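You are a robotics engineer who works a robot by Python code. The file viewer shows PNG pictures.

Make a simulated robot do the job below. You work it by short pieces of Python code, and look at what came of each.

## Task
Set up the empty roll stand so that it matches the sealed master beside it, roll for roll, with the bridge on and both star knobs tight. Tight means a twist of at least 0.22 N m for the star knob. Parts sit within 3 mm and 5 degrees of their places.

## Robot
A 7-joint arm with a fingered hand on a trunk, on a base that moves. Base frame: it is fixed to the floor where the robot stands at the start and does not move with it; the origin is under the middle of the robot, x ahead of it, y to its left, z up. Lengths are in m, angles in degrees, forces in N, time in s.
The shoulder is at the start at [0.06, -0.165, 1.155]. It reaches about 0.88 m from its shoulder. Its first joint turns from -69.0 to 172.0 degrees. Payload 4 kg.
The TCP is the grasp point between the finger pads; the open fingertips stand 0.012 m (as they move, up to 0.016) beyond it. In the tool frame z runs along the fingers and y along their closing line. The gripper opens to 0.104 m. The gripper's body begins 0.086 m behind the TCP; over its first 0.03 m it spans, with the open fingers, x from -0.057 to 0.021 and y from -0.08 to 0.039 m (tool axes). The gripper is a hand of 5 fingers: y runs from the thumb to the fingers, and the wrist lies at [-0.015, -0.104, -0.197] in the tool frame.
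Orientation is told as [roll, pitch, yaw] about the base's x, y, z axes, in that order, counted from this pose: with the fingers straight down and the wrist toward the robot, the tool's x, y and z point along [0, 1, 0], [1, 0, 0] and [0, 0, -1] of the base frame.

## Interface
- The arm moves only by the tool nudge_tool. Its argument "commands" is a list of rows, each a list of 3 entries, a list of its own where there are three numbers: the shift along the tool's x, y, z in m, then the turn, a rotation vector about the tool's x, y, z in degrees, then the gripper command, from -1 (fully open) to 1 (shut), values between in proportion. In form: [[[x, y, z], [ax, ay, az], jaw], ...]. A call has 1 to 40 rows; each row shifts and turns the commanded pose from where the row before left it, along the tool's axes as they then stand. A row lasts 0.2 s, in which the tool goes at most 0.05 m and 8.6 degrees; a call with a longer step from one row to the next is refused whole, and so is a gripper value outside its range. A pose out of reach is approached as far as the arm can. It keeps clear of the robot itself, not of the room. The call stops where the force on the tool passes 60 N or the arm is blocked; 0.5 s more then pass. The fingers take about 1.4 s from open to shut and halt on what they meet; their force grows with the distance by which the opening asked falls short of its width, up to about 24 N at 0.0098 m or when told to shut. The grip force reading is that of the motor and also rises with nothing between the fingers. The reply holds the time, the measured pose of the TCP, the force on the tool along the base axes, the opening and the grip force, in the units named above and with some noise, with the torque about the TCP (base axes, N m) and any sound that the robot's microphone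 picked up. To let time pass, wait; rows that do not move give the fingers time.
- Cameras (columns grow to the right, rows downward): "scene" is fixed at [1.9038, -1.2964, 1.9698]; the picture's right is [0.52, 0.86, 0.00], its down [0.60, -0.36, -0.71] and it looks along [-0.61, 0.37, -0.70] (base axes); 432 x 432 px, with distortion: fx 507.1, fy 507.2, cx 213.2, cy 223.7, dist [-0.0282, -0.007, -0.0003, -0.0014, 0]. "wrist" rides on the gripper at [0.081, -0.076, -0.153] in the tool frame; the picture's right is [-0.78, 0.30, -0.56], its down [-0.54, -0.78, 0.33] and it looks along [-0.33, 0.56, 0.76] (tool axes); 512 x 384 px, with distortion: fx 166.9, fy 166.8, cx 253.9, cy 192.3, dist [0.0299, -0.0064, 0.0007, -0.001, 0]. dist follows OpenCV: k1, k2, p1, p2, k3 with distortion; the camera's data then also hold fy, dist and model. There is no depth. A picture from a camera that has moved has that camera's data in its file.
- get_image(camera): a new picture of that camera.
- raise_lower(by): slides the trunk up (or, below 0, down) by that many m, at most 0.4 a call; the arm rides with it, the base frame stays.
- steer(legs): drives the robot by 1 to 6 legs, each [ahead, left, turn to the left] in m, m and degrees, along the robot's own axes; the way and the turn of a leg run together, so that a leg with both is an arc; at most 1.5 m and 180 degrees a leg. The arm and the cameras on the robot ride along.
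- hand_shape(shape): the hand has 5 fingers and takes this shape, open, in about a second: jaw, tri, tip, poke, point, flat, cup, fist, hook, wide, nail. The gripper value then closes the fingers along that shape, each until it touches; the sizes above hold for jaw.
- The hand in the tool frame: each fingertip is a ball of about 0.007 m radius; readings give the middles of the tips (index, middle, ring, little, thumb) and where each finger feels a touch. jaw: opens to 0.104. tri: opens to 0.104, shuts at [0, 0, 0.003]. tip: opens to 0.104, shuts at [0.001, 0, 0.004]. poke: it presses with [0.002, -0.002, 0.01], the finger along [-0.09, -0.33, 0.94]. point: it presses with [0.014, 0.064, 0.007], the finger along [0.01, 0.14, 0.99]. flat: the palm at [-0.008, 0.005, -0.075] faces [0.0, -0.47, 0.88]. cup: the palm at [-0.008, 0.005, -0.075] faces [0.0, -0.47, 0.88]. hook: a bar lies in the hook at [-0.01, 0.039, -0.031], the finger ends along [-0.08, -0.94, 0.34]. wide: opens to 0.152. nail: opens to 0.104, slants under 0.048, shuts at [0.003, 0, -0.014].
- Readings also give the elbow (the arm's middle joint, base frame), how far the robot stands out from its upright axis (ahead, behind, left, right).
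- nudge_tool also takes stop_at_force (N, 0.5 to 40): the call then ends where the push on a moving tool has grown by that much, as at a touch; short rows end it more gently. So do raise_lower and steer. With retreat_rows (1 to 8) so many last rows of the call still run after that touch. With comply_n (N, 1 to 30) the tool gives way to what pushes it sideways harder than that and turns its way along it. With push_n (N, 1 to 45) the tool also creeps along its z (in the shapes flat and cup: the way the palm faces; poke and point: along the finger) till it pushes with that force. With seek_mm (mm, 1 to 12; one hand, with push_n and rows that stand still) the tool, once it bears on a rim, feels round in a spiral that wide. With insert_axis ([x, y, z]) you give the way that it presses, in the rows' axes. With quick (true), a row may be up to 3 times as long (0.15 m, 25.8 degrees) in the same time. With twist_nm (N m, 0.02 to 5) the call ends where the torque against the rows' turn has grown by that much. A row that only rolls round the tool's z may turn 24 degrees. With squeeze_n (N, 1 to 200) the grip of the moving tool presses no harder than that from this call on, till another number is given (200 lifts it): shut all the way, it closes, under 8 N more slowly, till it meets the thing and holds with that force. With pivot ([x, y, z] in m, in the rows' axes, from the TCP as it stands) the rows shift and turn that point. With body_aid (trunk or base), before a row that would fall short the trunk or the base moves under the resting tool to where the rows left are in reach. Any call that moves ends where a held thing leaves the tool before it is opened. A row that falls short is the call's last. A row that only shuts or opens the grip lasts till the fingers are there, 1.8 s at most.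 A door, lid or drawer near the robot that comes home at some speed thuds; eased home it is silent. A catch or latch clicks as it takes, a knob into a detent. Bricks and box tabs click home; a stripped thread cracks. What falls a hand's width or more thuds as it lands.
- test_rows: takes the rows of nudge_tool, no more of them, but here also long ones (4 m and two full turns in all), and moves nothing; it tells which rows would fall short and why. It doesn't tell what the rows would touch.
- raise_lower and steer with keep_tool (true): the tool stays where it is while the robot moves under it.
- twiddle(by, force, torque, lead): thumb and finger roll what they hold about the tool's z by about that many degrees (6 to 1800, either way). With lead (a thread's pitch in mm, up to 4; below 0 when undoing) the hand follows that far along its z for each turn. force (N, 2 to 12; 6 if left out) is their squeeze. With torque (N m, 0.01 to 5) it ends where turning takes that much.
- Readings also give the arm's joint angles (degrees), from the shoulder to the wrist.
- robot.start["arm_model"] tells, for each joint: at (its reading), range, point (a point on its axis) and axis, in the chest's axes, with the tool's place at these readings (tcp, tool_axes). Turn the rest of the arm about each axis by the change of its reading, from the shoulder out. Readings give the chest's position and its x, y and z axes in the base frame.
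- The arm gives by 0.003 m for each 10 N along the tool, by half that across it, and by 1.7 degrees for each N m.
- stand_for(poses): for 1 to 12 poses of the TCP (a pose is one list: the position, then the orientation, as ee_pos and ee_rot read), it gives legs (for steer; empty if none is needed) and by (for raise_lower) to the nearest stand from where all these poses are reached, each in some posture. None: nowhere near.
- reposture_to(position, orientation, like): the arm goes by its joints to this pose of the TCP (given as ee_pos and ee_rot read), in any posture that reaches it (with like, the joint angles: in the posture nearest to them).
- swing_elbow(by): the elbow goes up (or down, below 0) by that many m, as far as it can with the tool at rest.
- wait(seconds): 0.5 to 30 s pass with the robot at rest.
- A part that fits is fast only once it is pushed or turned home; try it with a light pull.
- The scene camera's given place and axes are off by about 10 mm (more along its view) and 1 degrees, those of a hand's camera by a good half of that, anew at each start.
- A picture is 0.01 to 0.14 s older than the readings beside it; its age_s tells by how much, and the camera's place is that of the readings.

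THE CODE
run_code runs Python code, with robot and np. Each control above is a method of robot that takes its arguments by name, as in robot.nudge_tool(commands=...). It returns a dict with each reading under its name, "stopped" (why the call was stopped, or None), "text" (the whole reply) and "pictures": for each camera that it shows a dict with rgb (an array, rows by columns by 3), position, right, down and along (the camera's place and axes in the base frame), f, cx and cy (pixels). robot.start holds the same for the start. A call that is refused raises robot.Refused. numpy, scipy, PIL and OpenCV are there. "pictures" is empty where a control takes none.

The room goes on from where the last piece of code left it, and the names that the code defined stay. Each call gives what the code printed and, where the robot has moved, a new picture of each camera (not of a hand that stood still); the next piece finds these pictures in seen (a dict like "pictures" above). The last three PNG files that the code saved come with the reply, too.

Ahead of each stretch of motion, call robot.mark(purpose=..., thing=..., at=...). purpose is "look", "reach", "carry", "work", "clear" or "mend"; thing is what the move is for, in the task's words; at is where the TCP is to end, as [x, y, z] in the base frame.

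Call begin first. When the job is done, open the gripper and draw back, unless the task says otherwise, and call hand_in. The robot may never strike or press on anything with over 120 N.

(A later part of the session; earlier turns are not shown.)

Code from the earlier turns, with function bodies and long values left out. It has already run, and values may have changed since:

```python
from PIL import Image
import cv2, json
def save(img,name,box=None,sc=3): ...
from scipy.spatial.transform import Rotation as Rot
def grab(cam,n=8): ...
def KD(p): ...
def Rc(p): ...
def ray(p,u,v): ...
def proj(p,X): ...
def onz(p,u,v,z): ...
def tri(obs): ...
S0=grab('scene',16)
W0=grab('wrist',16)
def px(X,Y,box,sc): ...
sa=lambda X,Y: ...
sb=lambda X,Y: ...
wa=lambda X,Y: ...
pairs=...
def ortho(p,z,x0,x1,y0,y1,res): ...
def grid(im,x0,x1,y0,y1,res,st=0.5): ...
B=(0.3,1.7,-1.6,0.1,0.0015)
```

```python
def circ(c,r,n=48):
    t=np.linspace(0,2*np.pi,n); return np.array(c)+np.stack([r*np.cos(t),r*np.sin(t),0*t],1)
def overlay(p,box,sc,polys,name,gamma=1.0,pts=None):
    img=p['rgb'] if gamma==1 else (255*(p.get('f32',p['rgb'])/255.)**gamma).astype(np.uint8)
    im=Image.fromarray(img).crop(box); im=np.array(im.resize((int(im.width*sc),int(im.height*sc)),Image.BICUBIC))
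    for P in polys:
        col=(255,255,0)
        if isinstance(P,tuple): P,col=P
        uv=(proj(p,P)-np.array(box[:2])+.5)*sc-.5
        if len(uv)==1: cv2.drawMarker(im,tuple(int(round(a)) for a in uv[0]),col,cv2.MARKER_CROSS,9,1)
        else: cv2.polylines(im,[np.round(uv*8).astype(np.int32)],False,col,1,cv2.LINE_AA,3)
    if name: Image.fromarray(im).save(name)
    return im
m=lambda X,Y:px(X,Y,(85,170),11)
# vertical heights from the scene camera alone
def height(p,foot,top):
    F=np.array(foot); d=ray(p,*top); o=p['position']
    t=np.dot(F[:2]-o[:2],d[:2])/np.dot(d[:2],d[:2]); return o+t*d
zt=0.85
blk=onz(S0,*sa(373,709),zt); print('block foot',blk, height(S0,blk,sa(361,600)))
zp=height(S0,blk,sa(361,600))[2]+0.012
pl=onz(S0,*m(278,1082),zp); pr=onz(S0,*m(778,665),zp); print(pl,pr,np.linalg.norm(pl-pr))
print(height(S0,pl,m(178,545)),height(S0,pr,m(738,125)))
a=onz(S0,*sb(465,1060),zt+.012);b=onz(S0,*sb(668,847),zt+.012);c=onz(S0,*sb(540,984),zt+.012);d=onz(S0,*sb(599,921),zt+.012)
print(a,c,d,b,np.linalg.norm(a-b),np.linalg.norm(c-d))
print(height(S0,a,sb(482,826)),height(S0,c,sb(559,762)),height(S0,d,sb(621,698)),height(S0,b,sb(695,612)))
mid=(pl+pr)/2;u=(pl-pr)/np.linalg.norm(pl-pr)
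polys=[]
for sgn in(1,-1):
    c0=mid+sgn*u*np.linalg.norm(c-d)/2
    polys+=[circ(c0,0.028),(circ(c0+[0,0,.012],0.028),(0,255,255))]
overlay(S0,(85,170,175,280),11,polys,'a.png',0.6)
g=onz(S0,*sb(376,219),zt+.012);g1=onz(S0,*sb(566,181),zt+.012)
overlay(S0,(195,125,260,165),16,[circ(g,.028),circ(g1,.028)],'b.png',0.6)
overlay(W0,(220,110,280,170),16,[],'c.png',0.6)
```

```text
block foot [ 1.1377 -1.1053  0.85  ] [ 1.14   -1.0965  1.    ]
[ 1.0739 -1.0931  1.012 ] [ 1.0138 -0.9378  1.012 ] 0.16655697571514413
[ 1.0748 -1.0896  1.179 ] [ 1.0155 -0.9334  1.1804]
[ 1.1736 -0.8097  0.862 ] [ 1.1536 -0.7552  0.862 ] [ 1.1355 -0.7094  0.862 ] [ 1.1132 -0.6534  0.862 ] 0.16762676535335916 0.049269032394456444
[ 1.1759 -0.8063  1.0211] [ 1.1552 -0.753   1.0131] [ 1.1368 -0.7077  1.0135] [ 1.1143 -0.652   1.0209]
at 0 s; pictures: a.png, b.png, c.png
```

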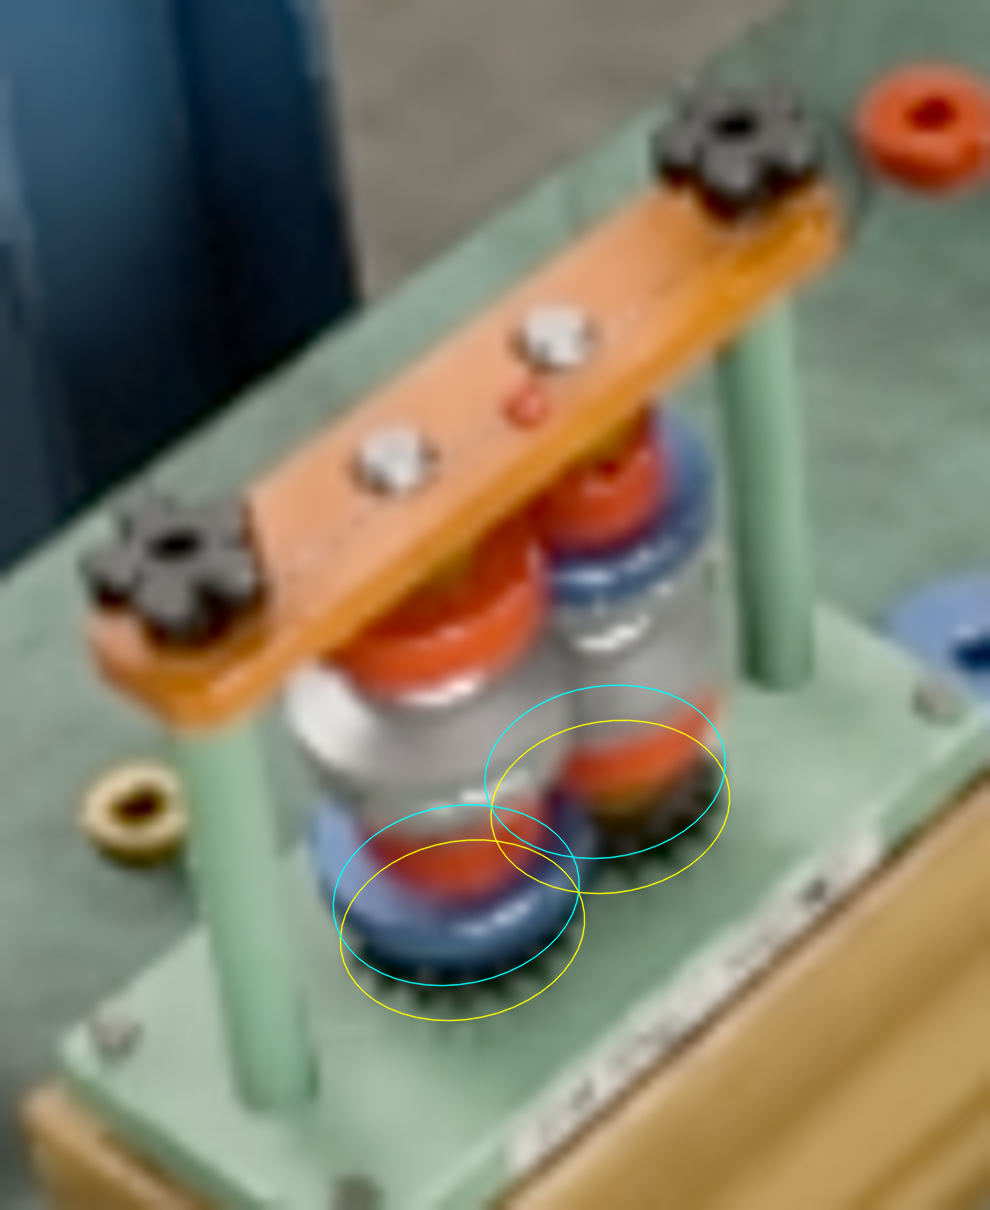

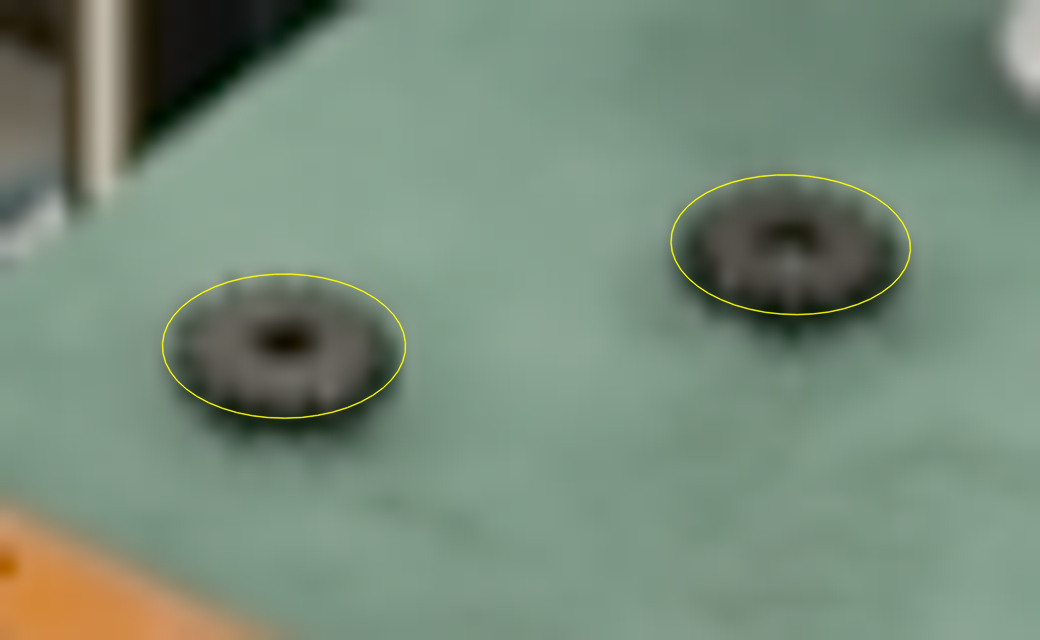

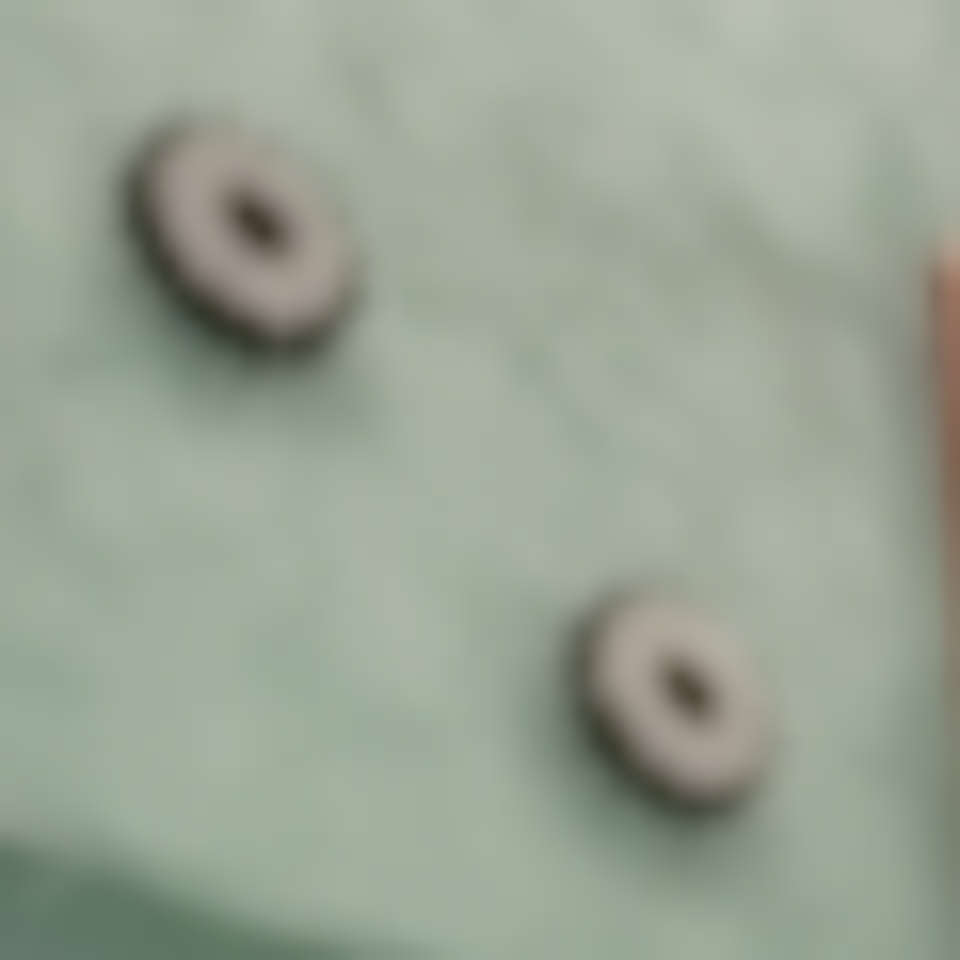

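```python
from scipy.optimize import least_squares
AM=robot.start['arm_model']; Q0=np.array(AM['at']); RNG=np.array(AM['range']); JP=np.array(AM['point']); JA=np.array(AM['axis']); JA/=np.linalg.norm(JA,axis=1)[:,None]
T0=np.array(AM['tcp']); TA=np.array(AM['tool_axes']).T
U_,_,V_=np.linalg.svd(TA); TA=U_@V_
R0=np.array([[0,1,0],[1,0,0],[0,0,-1.]]).T
def rpy2R(rpy): return Rot.from_euler('xyz',rpy,degrees=True).as_matrix()@R0
def R2rpy(R): return Rot.from_matrix(R@R0.T).as_euler('xyz',degrees=True)
def rodr(a,t):
    K=np.array([[0,-a[2],a[1]],[a[2],0,-a[0]],[-a[1],a[0],0]]); return np.eye(3)+np.sin(t)*K+(1-np.cos(t))*K@K
def fk(q):
    R=np.eye(3);t=np.zeros(3);pts=[]
    for i in range(7):
        pts.append(R@JP[i]+t)
        Ri=rodr(JA[i],np.radians(q[i]-Q0[i])); ti=JP[i]-Ri@JP[i]
        t=R@ti+t; R=R@Ri
    return R@T0+t,R@TA,np.array(pts)
def chest(base):  # x,y,heading,chest z
    return np.array([base[0],base[1],base[3]]),Rot.from_euler('z',base[2],degrees=True).as_matrix()
def ik(p,R,base,q0,w=0.002,qref=None):
    c,Rb=chest(base); pl=Rb.T@(np.array(p)-c); Rl=Rb.T@R
    qref=np.array(q0) if qref is None else qref
    def f(q):
        a,b,_=fk(q); return np.r_[(a-pl),0.3*Rot.from_matrix(b@Rl.T).as_rotvec(),w*np.radians(q-qref)]
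    s=least_squares(f,np.clip(q0,RNG[:,0]+2.1,RNG[:,1]-2.1),bounds=(RNG[:,0]+2,RNG[:,1]-2),x_scale=50)
    a,b,pts=fk(s.x)
    return s.x,np.linalg.norm(s.fun[:6]),pts@Rb.T+c
C1=np.array([0.42,-0.27]); ang=np.radians(20.3)
e1=np.array([np.cos(ang),np.sin(ang)]); e2=np.array([np.sin(ang),-np.cos(ang)])
def T2W(a,b,z=None):
    v=C1+a*e1+b*e2; return v if z is None else np.r_[v,z]
def W2T(p): return np.array([(np.array(p[:2])-C1)@e1,(np.array(p[:2])-C1)@e2])
P={'coneA':(0.595,-0.27),'gear1':(0.62,-0.38),'gear2':(0.592,-0.50),'blue1':(0.785,-0.31),'brass1':(0.805,-0.21),'coneB':(1.05,-0.27),'redL1':(0.885,-0.605),'redL2':(0.972,-0.68),'redS1':(1.035,-0.585),'redS2':(0.68,-0.73),'coneC':(1.05,-0.805),'blue2':(0.897,-0.825),'knob1':(1.113,-0.57),'bridge':(0.71,-0.57),'shR':(1.136,-0.70),'shL':(1.155,-0.745),'coneD':(0.895,-1.15),'brass2':(0.835,-1.05),'brass3':(0.89,-1.25),'brass4':(1.255,-1.125),'master':(1.05,-1.01)}
P['knob2']=tuple(onz(W0,*wa(780,682),0.87)[:2])
for k,v in P.items(): print(k,np.round(v,3),W2T(v))
print(W2T((1.04,-0.05)),W2T((1.46,-1.1)),W2T((1.2,-1.32)))
print(fk(Q0)[2]+[0,0,1.154])
q=np.zeros(7);print(fk(q))
```

```text
coneA [ 0.595 -0.27 ] [0.1641 0.0607]
gear1 [ 0.62 -0.38] [0.1494 0.1726]
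gear2 [ 0.592 -0.5  ] [0.0815 0.2754]
blue1 [ 0.785 -0.31 ] [0.3285 0.1641]
brass1 [ 0.805 -0.21 ] [0.3819 0.0773]
coneB [ 1.05 -0.27] [0.5909 0.2186]
redL1 [ 0.885 -0.605] [0.3199 0.4755]
redL2 [ 0.972 -0.68 ] [0.3755 0.576 ]
redS1 [ 1.035 -0.585] [0.4675 0.5088]
redS2 [ 0.68 -0.73] [0.0843 0.5216]
coneC [ 1.05  -0.805] [0.4053 0.7203]
blue2 [ 0.897 -0.825] [0.2548 0.686 ]
knob1 [ 1.113 -0.57 ] [0.5459 0.5218]
bridge [ 0.71 -0.57] [0.1679 0.382 ]
shR [ 1.136 -0.7  ] [0.5223 0.6517]
shL [ 1.155 -0.745] [0.5246 0.7005]
coneD [ 0.895 -1.15 ] [0.1402 0.9901]
brass2 [ 0.835 -1.05 ] [0.1186 0.8755]
brass3 [ 0.89 -1.25] [0.1008 1.0822]
brass4 [ 1.255 -1.125] [0.4865 1.0916]
master [ 1.05 -1.01] [0.3341 0.9126]
knob2 [ 0.898 -0.902] [0.229  0.7591]
[0.6578 0.0088] [0.6874 1.1393] [0.3673 1.2554]
[[ 0.0595 -0.0905  1.1543]
 [ 0.0595 -0.1605  1.1546]
 [ 0.042  -0.2474  1.1042]
 [ 0.0129 -0.4601  0.9995]
 [ 0.0753 -0.4637  1.0831]
 [ 0.198  -0.43    1.2597]
 [ 0.2311 -0.4303  1.2157]]
(array([ 0.0245, -0.1489, -0.88  ]), array([[-0.0001,  0.799 , -0.6013],
       [ 1.    , -0.0022, -0.003 ],
       [-0.0037, -0.6013, -0.799 ]]), array([[ 0.0595, -0.0905,  0.0003],
       [ 0.0595, -0.1605,  0.0006],
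       [ 0.0595, -0.1608, -0.1014],
       [ 0.0796, -0.1618, -0.3394],
       [ 0.0596, -0.1623, -0.4418],
       [ 0.0597, -0.1631, -0.6595],
       [ 0.0597, -0.1633, -0.7146]]))
at 0 s; pictures: none, as the robot has not moved
```

```python
ang=np.radians(21.5); e1=np.array([np.cos(ang),np.sin(ang)]); e2=np.array([np.sin(ang),-np.cos(ang)])
YS=21.5-180   # hand yaw with the wrist toward the table's front
SH=np.array([0.0595,-0.1605,0.0]); WT=TA.T@(JP[5]-T0); HA=TA.T@JA[6]; print(WT,HA)
def swivel_scan(p,R,base):
    # returns for swivel angles: elbow, wrist bend
    c,Rb=chest(base); S=c+Rb@SH; Wp=np.array(p)+R@WT; d=np.linalg.norm(Wp-S); a,b=0.3403,0.3206
    if d>a+b-0.003: return None
    u=(Wp-S)/d; l=(a*a-b*b+d*d)/(2*d); h=np.sqrt(max(a*a-l*l,0))
    dn=np.array([0,0,-1.]);dn=dn-u*(u@dn);dn/=np.linalg.norm(dn); rt=np.cross(dn,u); 
    out=[]
    for s in range(-30,91,15):
        E=S+l*u+h*(np.cos(np.radians(s))*dn+np.sin(np.radians(s))*rt)
        f=(Wp-E)/b; out.append((s,E,np.degrees(np.arccos(f@(R@HA)))))
    return d,out
for hd,be1,be2s in((YS+90,0.93,(0.2,0.3,0.4)),(YS,0.93,(0.5,0.6,0.7)),(YS+60,0.97,(0.3,0.4))):
  for be2 in be2s:
    for cz in(1.25,1.33,1.41):
        base=(*T2W(be1,be2),hd,cz); s='hd%+d e2 %.2f z %.2f |'%(hd-YS,be2,cz)
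        for dy in(0,25):
            d,o=swivel_scan((*P['shL'],1.05),rpy2R([0,0,YS+dy]),base)
            s+=' dy%d d%.2f bend'%(dy,d)+' '.join('%d'%x[2] for x in o[2::2])
        c,Rb=chest(base);S=c+Rb@SH
        s+=' | '+' '.join('%s %.2f'%(k,np.hypot(np.linalg.norm(np.array(P[k])-S[:2])-0.105,1.06-cz)) for k in('coneA','gear1','redS2','blue2','knob2'))
        print(s)
```

```text
[-0.015  -0.1044 -0.1973] [-0.      0.6018  0.7987]
hd+90 e2 0.20 z 1.25 | dy0 d0.46 bend116 125 120 106 dy25 d0.43 bend109 114 107 91 | coneA 0.57 gear1 0.56 redS2 0.67 blue2 0.61 knob2 0.67
hd+90 e2 0.20 z 1.33 | dy0 d0.47 bend107 116 113 100 dy25 d0.44 bend99 104 99 85 | coneA 0.60 gear1 0.59 redS2 0.69 blue2 0.64 knob2 0.70
hd+90 e2 0.20 z 1.41 | dy0 d0.49 bend98 105 104 93 dy25 d0.46 bend87 92 89 79 | coneA 0.64 gear1 0.63 redS2 0.73 blue2 0.68 knob2 0.73
hd+90 e2 0.30 z 1.25 | dy0 d0.37 bend122 133 127 109 dy25 d0.34 bend117 121 112 93 | coneA 0.60 gear1 0.58 redS2 0.64 blue2 0.55 knob2 0.61
hd+90 e2 0.30 z 1.33 | dy0 d0.38 bend112 122 118 103 dy25 d0.35 bend104 108 102 88 | coneA 0.63 gear1 0.61 redS2 0.67 blue2 0.59 knob2 0.64
hd+90 e2 0.30 z 1.41 | dy0 d0.41 bend101 110 108 97 dy25 d0.38 bend90 95 92 82 | coneA 0.67 gear1 0.65 redS2 0.70 blue2 0.63 knob2 0.68
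hd+90 e2 0.40 z 1.25 | dy0 d0.28 bend127 138 130 110 dy25 d0.26 bend124 125 112 92 | coneA 0.65 gear1 0.61 redS2 0.62 blue2 0.51 knob2 0.56
hd+90 e2 0.40 z 1.33 | dy0 d0.30 bend114 123 119 104 dy25 d0.27 bend106 108 101 87 | coneA 0.68 gear1 0.64 redS2 0.65 blue2 0.54 knob2 0.59
hd+90 e2 0.40 z 1.41 | dy0 d0.33 bend99 109 108 98 dy25 d0.31 bend89 92 89 81 | coneA 0.71 gear1 0.68 redS2 0.69 blue2 0.59 knob2 0.63
hd+0 e2 0.50 z 1.25 | dy0 d0.44 bend112 119 113 98 dy25 d0.42 bend107 108 98 82 | coneA 0.68 gear1 0.67 redS2 0.74 blue2 0.65 knob2 0.70
hd+0 e2 0.50 z 1.33 | dy0 d0.45 bend102 109 105 92 dy25 d0.42 bend96 97 90 76 | coneA 0.71 gear1 0.69 redS2 0.76 blue2 0.67 knob2 0.73
hd+0 e2 0.50 z 1.41 | dy0 d0.47 bend92 98 96 86 dy25 d0.45 bend83 85 81 70 | coneA 0.74 gear1 0.73 redS2 0.79 blue2 0.71 knob2 0.76
hd+0 e2 0.60 z 1.25 | dy0 d0.36 bend117 123 116 98 dy25 d0.35 bend114 112 99 80 | coneA 0.72 gear1 0.69 redS2 0.72 blue2 0.60 knob2 0.66
hd+0 e2 0.60 z 1.33 | dy0 d0.37 bend105 111 107 92 dy25 d0.36 bend100 99 90 75 | coneA 0.75 gear1 0.72 redS2 0.75 blue2 0.63 knob2 0.68
hd+0 e2 0.60 z 1.41 | dy0 d0.40 bend92 99 97 86 dy25 d0.38 bend85 85 79 69 | coneA 0.78 gear1 0.75 redS2 0.78 blue2 0.67 knob2 0.72
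hd+0 e2 0.70 z 1.25 | dy0 d0.30 bend121 124 113 94 dy25 d0.30 bend119 112 96 74 | coneA 0.77 gear1 0.73 redS2 0.72 blue2 0.58 knob2 0.62
hd+0 e2 0.70 z 1.33 | dy0 d0.31 bend106 110 103 89 dy25 d0.31 bend103 98 85 69 | coneA 0.79 gear1 0.76 redS2 0.74 blue2 0.61 knob2 0.65
hd+0 e2 0.70 z 1.41 | dy0 d0.34 bend90 95 92 83 dy25 d0.34 bend86 83 74 63 | coneA 0.83 gear1 0.79 redS2 0.78 blue2 0.65 knob2 0.69
hd+60 e2 0.30 z 1.25 | dy0 d0.46 bend114 122 118 103 dy25 d0.43 bend108 111 104 88 | coneA 0.60 gear1 0.59 redS2 0.69 blue2 0.63 knob2 0.69
hd+60 e2 0.30 z 1.33 | dy0 d0.47 bend105 113 110 97 dy25 d0.44 bend97 101 96 83 | coneA 0.63 gear1 0.62 redS2 0.72 blue2 0.65 knob2 0.72
hd+60 e2 0.30 z 1.41 | dy0 d0.49 bend96 103 101 91 dy25 d0.46 bend86 90 87 76 | coneA 0.67 gear1 0.66 redS2 0.75 blue2 0.69 knob2 0.75
hd+60 e2 0.40 z 1.25 | dy0 d0.38 bend120 130 123 106 dy25 d0.35 bend115 118 108 90 | coneA 0.63 gear1 0.61 redS2 0.67 blue2 0.57 knob2 0.63
hd+60 e2 0.40 z 1.33 | dy0 d0.38 bend110 118 115 100 dy25 d0.36 bend102 105 98 84 | coneA 0.66 gear1 0.64 redS2 0.69 blue2 0.60 knob2 0.66
hd+60 e2 0.40 z 1.41 | dy0 d0.41 bend98 106 105 94 dy25 d0.38 bend88 92 88 78 | coneA 0.70 gear1 0.68 redS2 0.73 blue2 0.64 knob2 0.70
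at 0 s; pictures: none, as the robot has not moved
```

```python
ps=[robot.get_image(camera='wrist')['pictures']['wrist'] for i in range(6)]
for p in ps: print(p['position'],p['along'],p['age_s'],p['rgb'][100,100])
def smooth_path(pts,rad=0.04,ds=0.002):
    pts=[np.array(p,float) for p in pts]; out=[pts[0]]; idx=[0]
    rads=rad if hasattr(rad,'__len__') else [rad]*len(pts)
    def line(a,b):
        n=max(1,int(np.linalg.norm(b-a)/ds)); return [a+(b-a)*(i+1)/n for i in range(n)]
    cur=pts[0]
    for i in range(1,len(pts)-1):
        a,b,c=pts[i-1],pts[i],pts[i+1]; la,lc=np.linalg.norm(b-a),np.linalg.norm(c-b)
        ra=min(rads[i-1],la*(0.5 if i>1 else 0.75)); rc=min(rads[i-1],lc*(0.5 if i<len(pts)-2 else 0.75))
        s=b+(a-b)/max(la,1e-9)*ra; e=b+(c-b)/max(lc,1e-9)*rc
        out+=line(cur,s); n=max(2,int((ra+rc)/ds))
        seg=[(1-t)**2*s+2*t*(1-t)*b+t*t*e for t in np.linspace(0,1,n+1)[1:]]
        idx.append(len(out)+n//2-1); out+=seg; cur=e
    out+=line(cur,pts[-1]); idx.append(len(out)-1)
    return np.array(out),idx
from scipy.spatial.transform import Slerp
def plan(p0,Rs,wps,jaw0,vmax=0.045,wmax=7.5,acc=0.015,rad=0.05,vend=0.008,v0=0.008):
    # wps: list of (pos,R or None,jaw or None) -> list of poses, one for each row
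    pts=[p0]+[w[0] for w in wps]; X,idx=smooth_path(pts,rad)
    keys=[(0,Rs)]+[(idx[i+1],w[1]) for i,w in enumerate(wps) if w[1] is not None]
    if keys[-1][0]!=len(X)-1: keys.append((len(X)-1,keys[-1][1]))
    L=np.r_[0,np.cumsum(np.linalg.norm(np.diff(X,axis=0),axis=1)+1e-9)]
    sl=Slerp([L[k[0]] for k in keys],Rot.from_matrix([k[1] for k in keys])); RR=sl(L)
    jk=[(0,jaw0)]+[(L[idx[i+1]],w[2]) for i,w in enumerate(wps) if w[2] is not None]
    da=np.degrees((RR[:-1].inv()*RR[1:]).magnitude())
    dS=np.maximum(np.diff(L),da*vmax/wmax); Sx=np.r_[0,np.cumsum(dS)]
    sf=np.linspace(0,Sx[-1],400)
    v=np.minimum(vmax,np.minimum(np.sqrt(v0**2+2*acc*sf),np.sqrt(vend**2+2*acc*(Sx[-1]-sf))))
    T=np.r_[0,np.cumsum(np.diff(sf)/((v[1:]+v[:-1])/2))]; n=max(1,int(np.ceil(T[-1])))
    ss=np.interp(np.linspace(0,T[-1],n+1)[1:],T,sf); ll=np.clip(np.interp(ss,Sx,L),0,L[-1])
    return [(np.array([np.interp(l,L,X[:,k]) for k in range(3)]),sl(l).as_matrix(),float(np.interp(l,[j[0] for j in jk],[j[1] for j in jk]))) for l in ll]
def to_rows(p0,Rs,poses):
    rows=[];p,R=np.array(p0),Rs
    for q,Q,j in poses:
        rows.append([[float(round(a,5)) for a in R.T@(q-p)],[float(round(a,3)) for a in Rot.from_matrix(R.T@Q).as_rotvec(degrees=True)],float(round(j,3))]); p,R=q,Q
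    return rows
ST={'p':np.array(robot.start['ee_pos']),'R':rpy2R(robot.start['ee_rot']),'jaw':-1.0,'r':robot.start}
LOG=[]
def upd(r,show=True):
    ST['p']=np.array(r['ee_pos']);ST['R']=rpy2R(r['ee_rot']);ST['r']=r;LOG.append({k:v for k,v in r.items() if k!='pictures'})
    if show: print('t',r['clock'],'stop',r['stopped'],'p',r['ee_pos'],r['ee_rot'],'F',r['wrist_force'],'M',r['wrist_torque'],'w',r['gripper_width'],'g',r['grasp_force'],'\n   q',r.get('joint angles'),'elb',r.get('elbow'),{k:v for k,v in r.items() if k not in robot.start and k not in('pictures','text')})
    return r
def yawR(y): return rpy2R([0,0,y])
g2=np.array([0.595,-0.497,0.94])
poses=plan(ST['p'],ST['R'],[(np.array([0.5,-0.475,1.03]),None,None),(g2,yawR(-15),-0.7)],-1)
rows=to_rows(ST['p'],ST['R'],poses);print(len(rows));print(robot.test_rows(commands=rows)['text'])
```

```text
[ 0.2266 -0.3444  1.2127] [ 0.556  -0.3322 -0.762 ] 0.021 [129 114  97]
[ 0.2266 -0.3444  1.2127] [ 0.556  -0.3322 -0.762 ] 0.021 [143 127 108]
[ 0.2266 -0.3444  1.2127] [ 0.556  -0.3322 -0.762 ] 0.021 [140 125 105]
[ 0.2266 -0.3444  1.2127] [ 0.556  -0.3322 -0.762 ] 0.021 [158 141 120]
[ 0.2266 -0.3444  1.2127] [ 0.556  -0.3322 -0.762 ] 0.021 [140 125 105]
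[ 0.2266 -0.3444  1.2127] [ 0.556  -0.3322 -0.762 ] 0.021 [144 128 108]
10
every row is in reach
fingertips at the last pose, as now bent (base frame): [[0.653, -0.504, 0.939], [0.649, -0.521, 0.938], [0.645, -0.538, 0.942], [0.639, -0.552, 0.961], [0.538, -0.48, 0.94]]
at 0 s; pictures: scene, wrist
```

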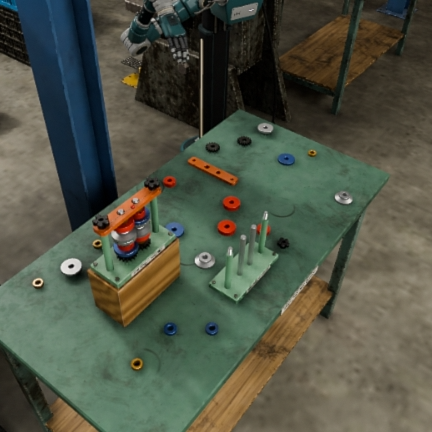

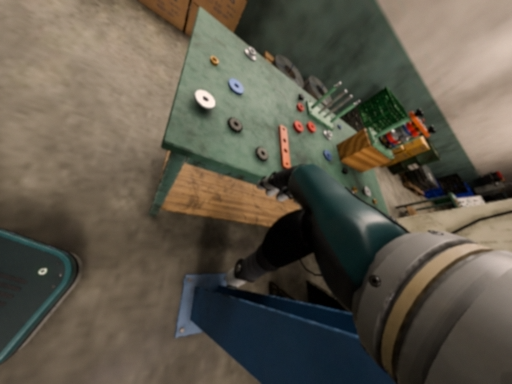

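```python
def go(wps,show=True,test=False,kw={},**pk):
    poses=plan(ST['p'],ST['R'],wps,ST['jaw'],**pk); rows=to_rows(ST['p'],ST['R'],poses)
    if test: print(len(rows),robot.test_rows(commands=rows)['text']); return rows
    r=robot.nudge_tool(commands=rows,**kw); ST['jaw']=poses[-1][2]; ST['cmd']=poses[-1]
    return upd(r,show)
VIEWS={'W0':W0}
def look(name,n=10):
    p=grab('wrist',n); p['tcp']=ST['p'].copy(); p['R']=ST['R'].copy(); p['read']=LOG[-1]; VIEWS[name]=p; return p
W0['tcp']=ST['p'].copy();W0['R']=ST['R'].copy()
robot.mark(purpose='reach',thing='gear',at=[0.595,-0.497,0.86])
r=upd(robot.hand_shape(shape='tri')); print(r['text'])
r=go([(np.array([0.5,-0.475,1.03]),None,None),(g2,yawR(-15),-0.7)]); print(r['text'])
W1=look('W1'); S1=grab('scene',8)
save(W1['rgb'],'a.png',None,2.5); save(S1['rgb'],'b.png',(130,40,300,200),6)
print(r['pictures'].keys(),{k:v for k,v in W1.items() if k in('position','right','down','along')})
```

```text
t 0.9 stop None p [0.303, -0.425, 1.0598] [0.1, 0.2, 0.0] F [0.2, 0.2, 0.7] M [0.01, -0.01, 0.01] w 0.1023 g 0.1 
   q [-19.0, 58.4, 69.8, 128.9, 82.3, -108.1, 9.2] elb [0.0134, -0.4618, 1.0] {}
clock: 0.9
ee_pos: [0.303, -0.425, 1.0598]
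ee_rot: [0.1, 0.2, 0.0]
wrist_force: [0.2, 0.2, 0.7]
wrist_torque: [0.01, -0.01, 0.01]
gripper_width: 0.1023
grasp_force: 0.1
shape: tri
fingertips: [[0.0087, 0.0582, 0.0024], [-0.0091, 0.0586, 0.0036], [-0.0244, -0.0084, -0.0501], [-0.037, -0.0087, -0.0537], [-0.0002, -0.059, 0.0012]]
joint angles: [-19.0, 58.4, 69.8, 128.9, 82.3, -108.1, 9.2]
elbow: [0.0134, -0.4618, 1.0]
trunk travel left (down, up): [-0.65, 0.26]
robot x, y, heading: [0.0019, 0.0004, 0.1]
stands out: [0.38, 0.24, 0.24, 0.535]
chest position: [0.0003, -0.0043, 1.1541]
chest axes: [[1.0, 0.0, -0.0004], [0.0, 1.0, 0.0039], [0.0004, -0.0039, 1.0]]
t 3.6 stop None p [0.5957, -0.4949, 0.9426] [0.3, -0.2, -15.0] F [0.3, 0.4, -0.3] M [0.01, 0.0, -0.01] w 0.0895 g 0.0 
   q [-50.6, 112.4, 32.5, 80.4, 90.6, -38.3, 28.1] elb [0.1804, -0.4751, 1.2301] {"joints allow a turn about the tool's z of": [100.0, -50.0]}
clock: 3.6
ee_pos: [0.5957, -0.4949, 0.9426]
ee_rot: [0.3, -0.2, -15.0]
wrist_force: [0.3, 0.4, -0.3]
wrist_torque: [0.01, 0.0, -0.01]
gripper_width: 0.0895
grasp_force: 0.0
shape: tri
fingertips: [[0.009, 0.0509, 0.004], [-0.0085, 0.0512, 0.0045], [-0.026, -0.0068, -0.0548], [-0.0362, -0.0086, -0.0617], [0.0003, -0.052, 0.0032]]
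joint angles: [-50.6, 112.4, 32.5, 80.4, 90.6, -38.3, 28.1]
elbow: [0.1804, -0.4751, 1.2301]
joints allow a turn about the tool's z of: [100.0, -50.0]
trunk travel left (down, up): [-0.65, 0.26]
robot x, y, heading: [0.0019, 0.0004, 0.1]
stands out: [0.666, 0.24, 0.24, 0.562]
chest position: [0.0016, -0.0044, 1.154]
chest axes: [[1.0, 0.0, -0.002], [0.0, 1.0, 0.0042], [0.002, -0.0042, 1.0]]
dict_keys([]) {'position': array([ 0.5413, -0.3989,  1.0962]), 'right': array([ 0.0834, -0.8293,  0.5525]), 'down': array([-0.887 , -0.3146, -0.3382]), 'along': array([ 0.4543, -0.4618, -0.7618])}
at 4 s; pictures: scene, wrist, a.png, b.png
```

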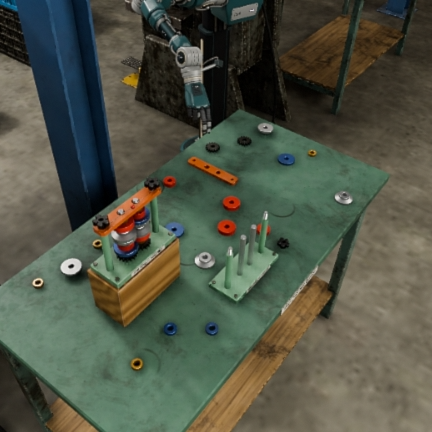

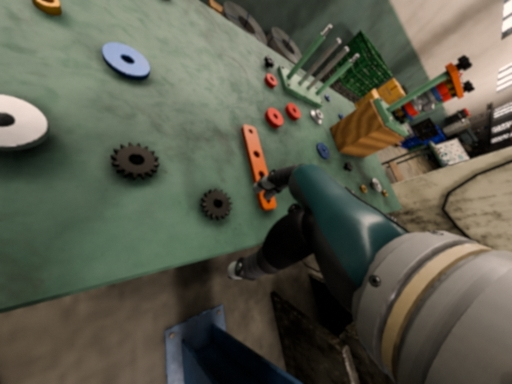

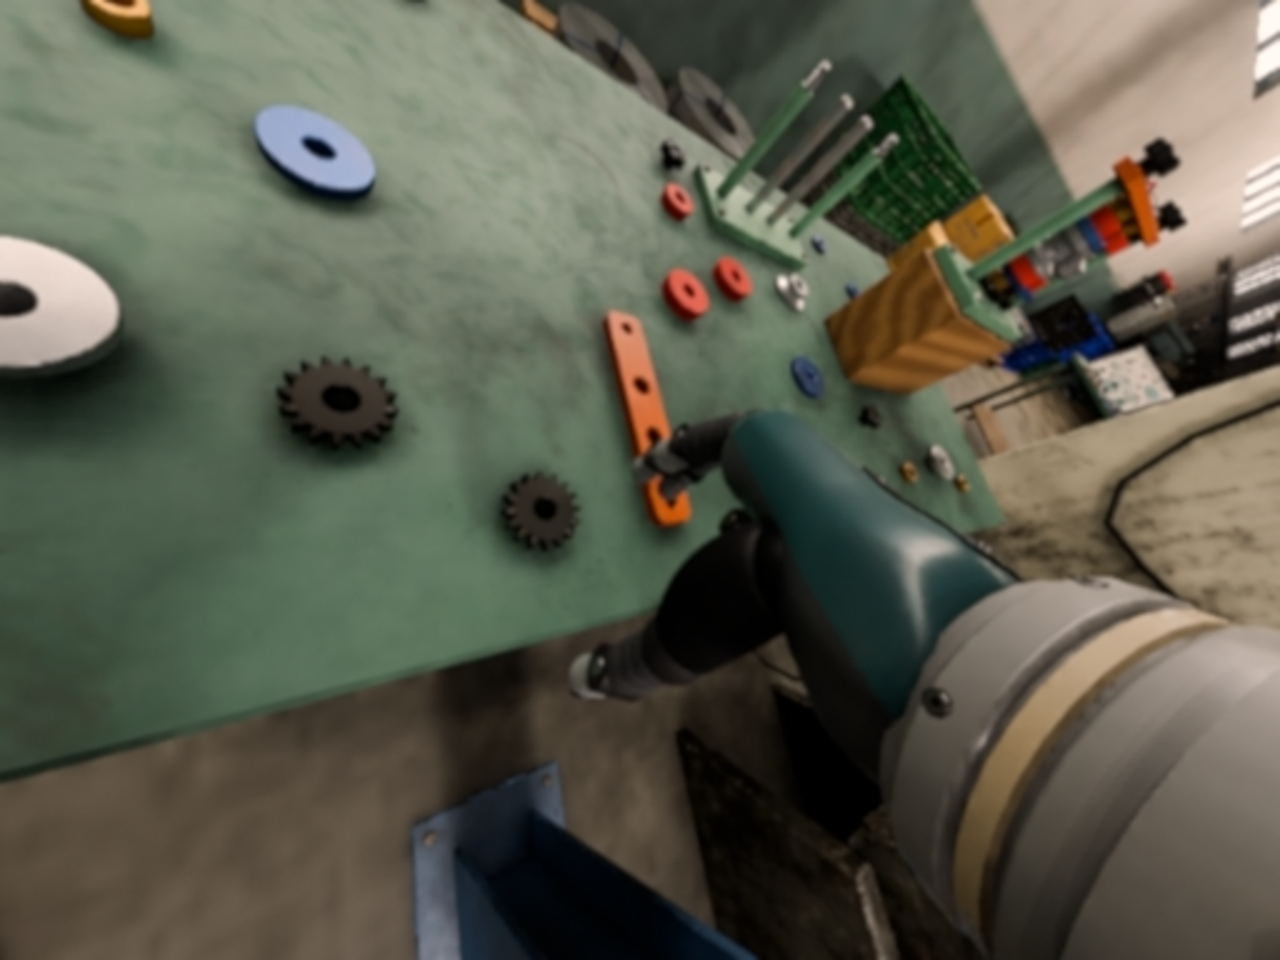

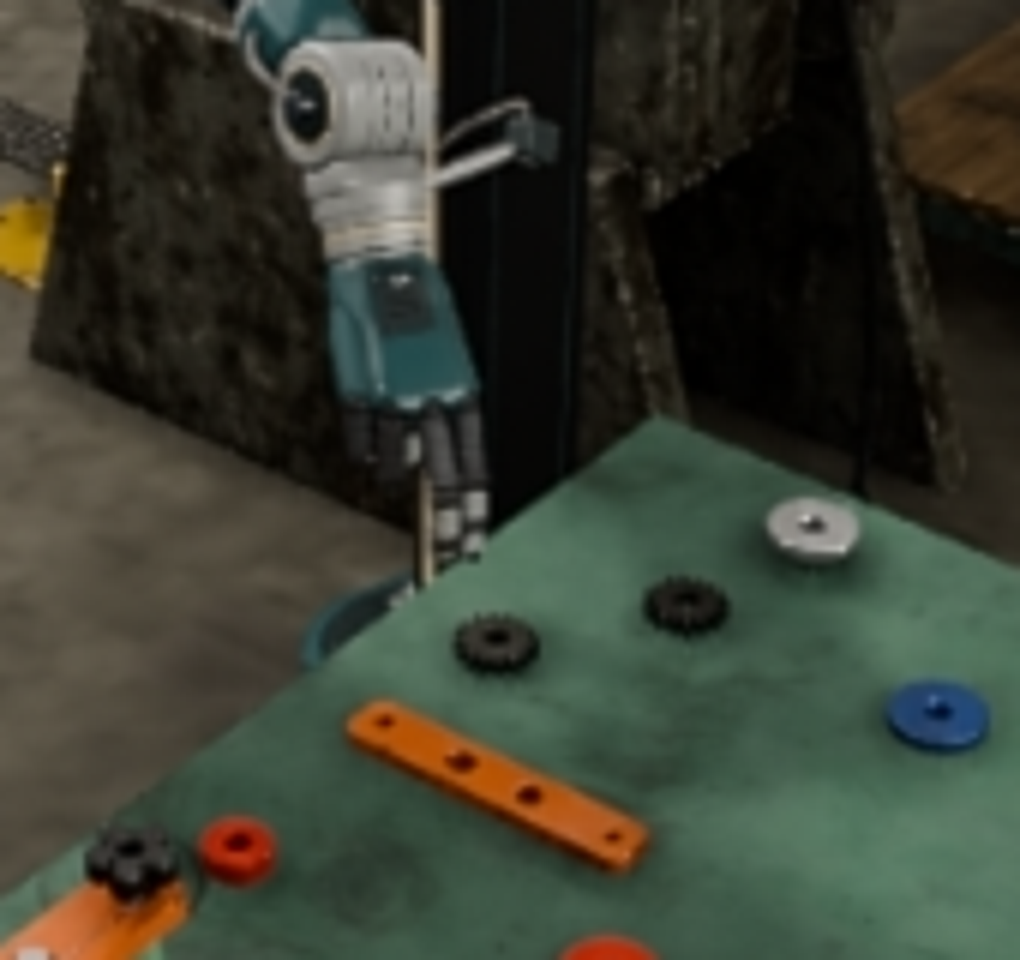

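```python
VIEWS['S0']=S0
OBS={}
def addobs(v,k,uv,sig=0.5): OBS[(v,k)]=(np.array(uv,float),sig)
for k,(a,b) in pairs.items():
    sg=1.0 if k in('corner','corner2','mk1','mk2','knob1','blueS','redS1') else 0.5
    addobs('S0',k,a,sg); addobs('W0',k,b,sg)
w1=lambda X,Y:px(X,Y,(0,0),2.5)
for k,uv in {'gear1':(342,398),'gear2':(545,508),'blue1':(319,148),'redL1':(689,291),'redL2':(735,276),'redS1':(680,199),'br_d':(627,328),'br_c':(642,385),'coneC':(799,287),'blue2':(808,376),'coneD':(943,461),'brass2':(910,471),'brass3':(964,482),'post1':(827,64),'sh1':(849,99),'sh2':(868,120),'post2':(895,137),'knob1':(675,153),'coneA':(8,298)}.items():
    addobs('W1',k,w1(*uv),1.0 if k in('knob1','coneA') else 0.5)
def crops(v,keys=None,half=9,sc=10,name='a.png',pred=None,gamma=0.8,ncol=6):
    p=VIEWS[v]; img=(255*(p['f32']/255.)**gamma).astype(np.uint8); tiles=[]
    keys=keys or [k for (vv,k) in OBS if vv==v]
    for k in keys:
        uv=OBS[(v,k)][0] if (v,k) in OBS else proj(cam(v),X3[k])[0]
        x0,y0=int(round(uv[0]))-half,int(round(uv[1]))-half
        t=np.array(Image.fromarray(img).crop((x0,y0,x0+2*half+1,y0+2*half+1)).resize(((2*half+1)*sc,)*2,Image.BICUBIC))
        c=(uv-[x0,y0]+.5)*sc-.5; cv2.drawMarker(t,(int(round(c[0])),int(round(c[1]))),(0,255,255) if (v,k) in OBS else (255,255,0),cv2.MARKER_CROSS,11,1)
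        cv2.putText(t,'%s %d,%d'%(k,x0,y0),(2,12),0,.45,(255,255,255)); tiles.append(t)
    while len(tiles)%ncol: tiles.append(np.zeros_like(tiles[0]))
    Image.fromarray(np.vstack([np.hstack(tiles[i:i+ncol]) for i in range(0,len(tiles),ncol)])).save(name)
crops('S0',name='a.png');crops('W0',name='b.png');crops('W1',name='c.png')
```

```text
at 4 s; pictures: a.png, b.png, c.png
```

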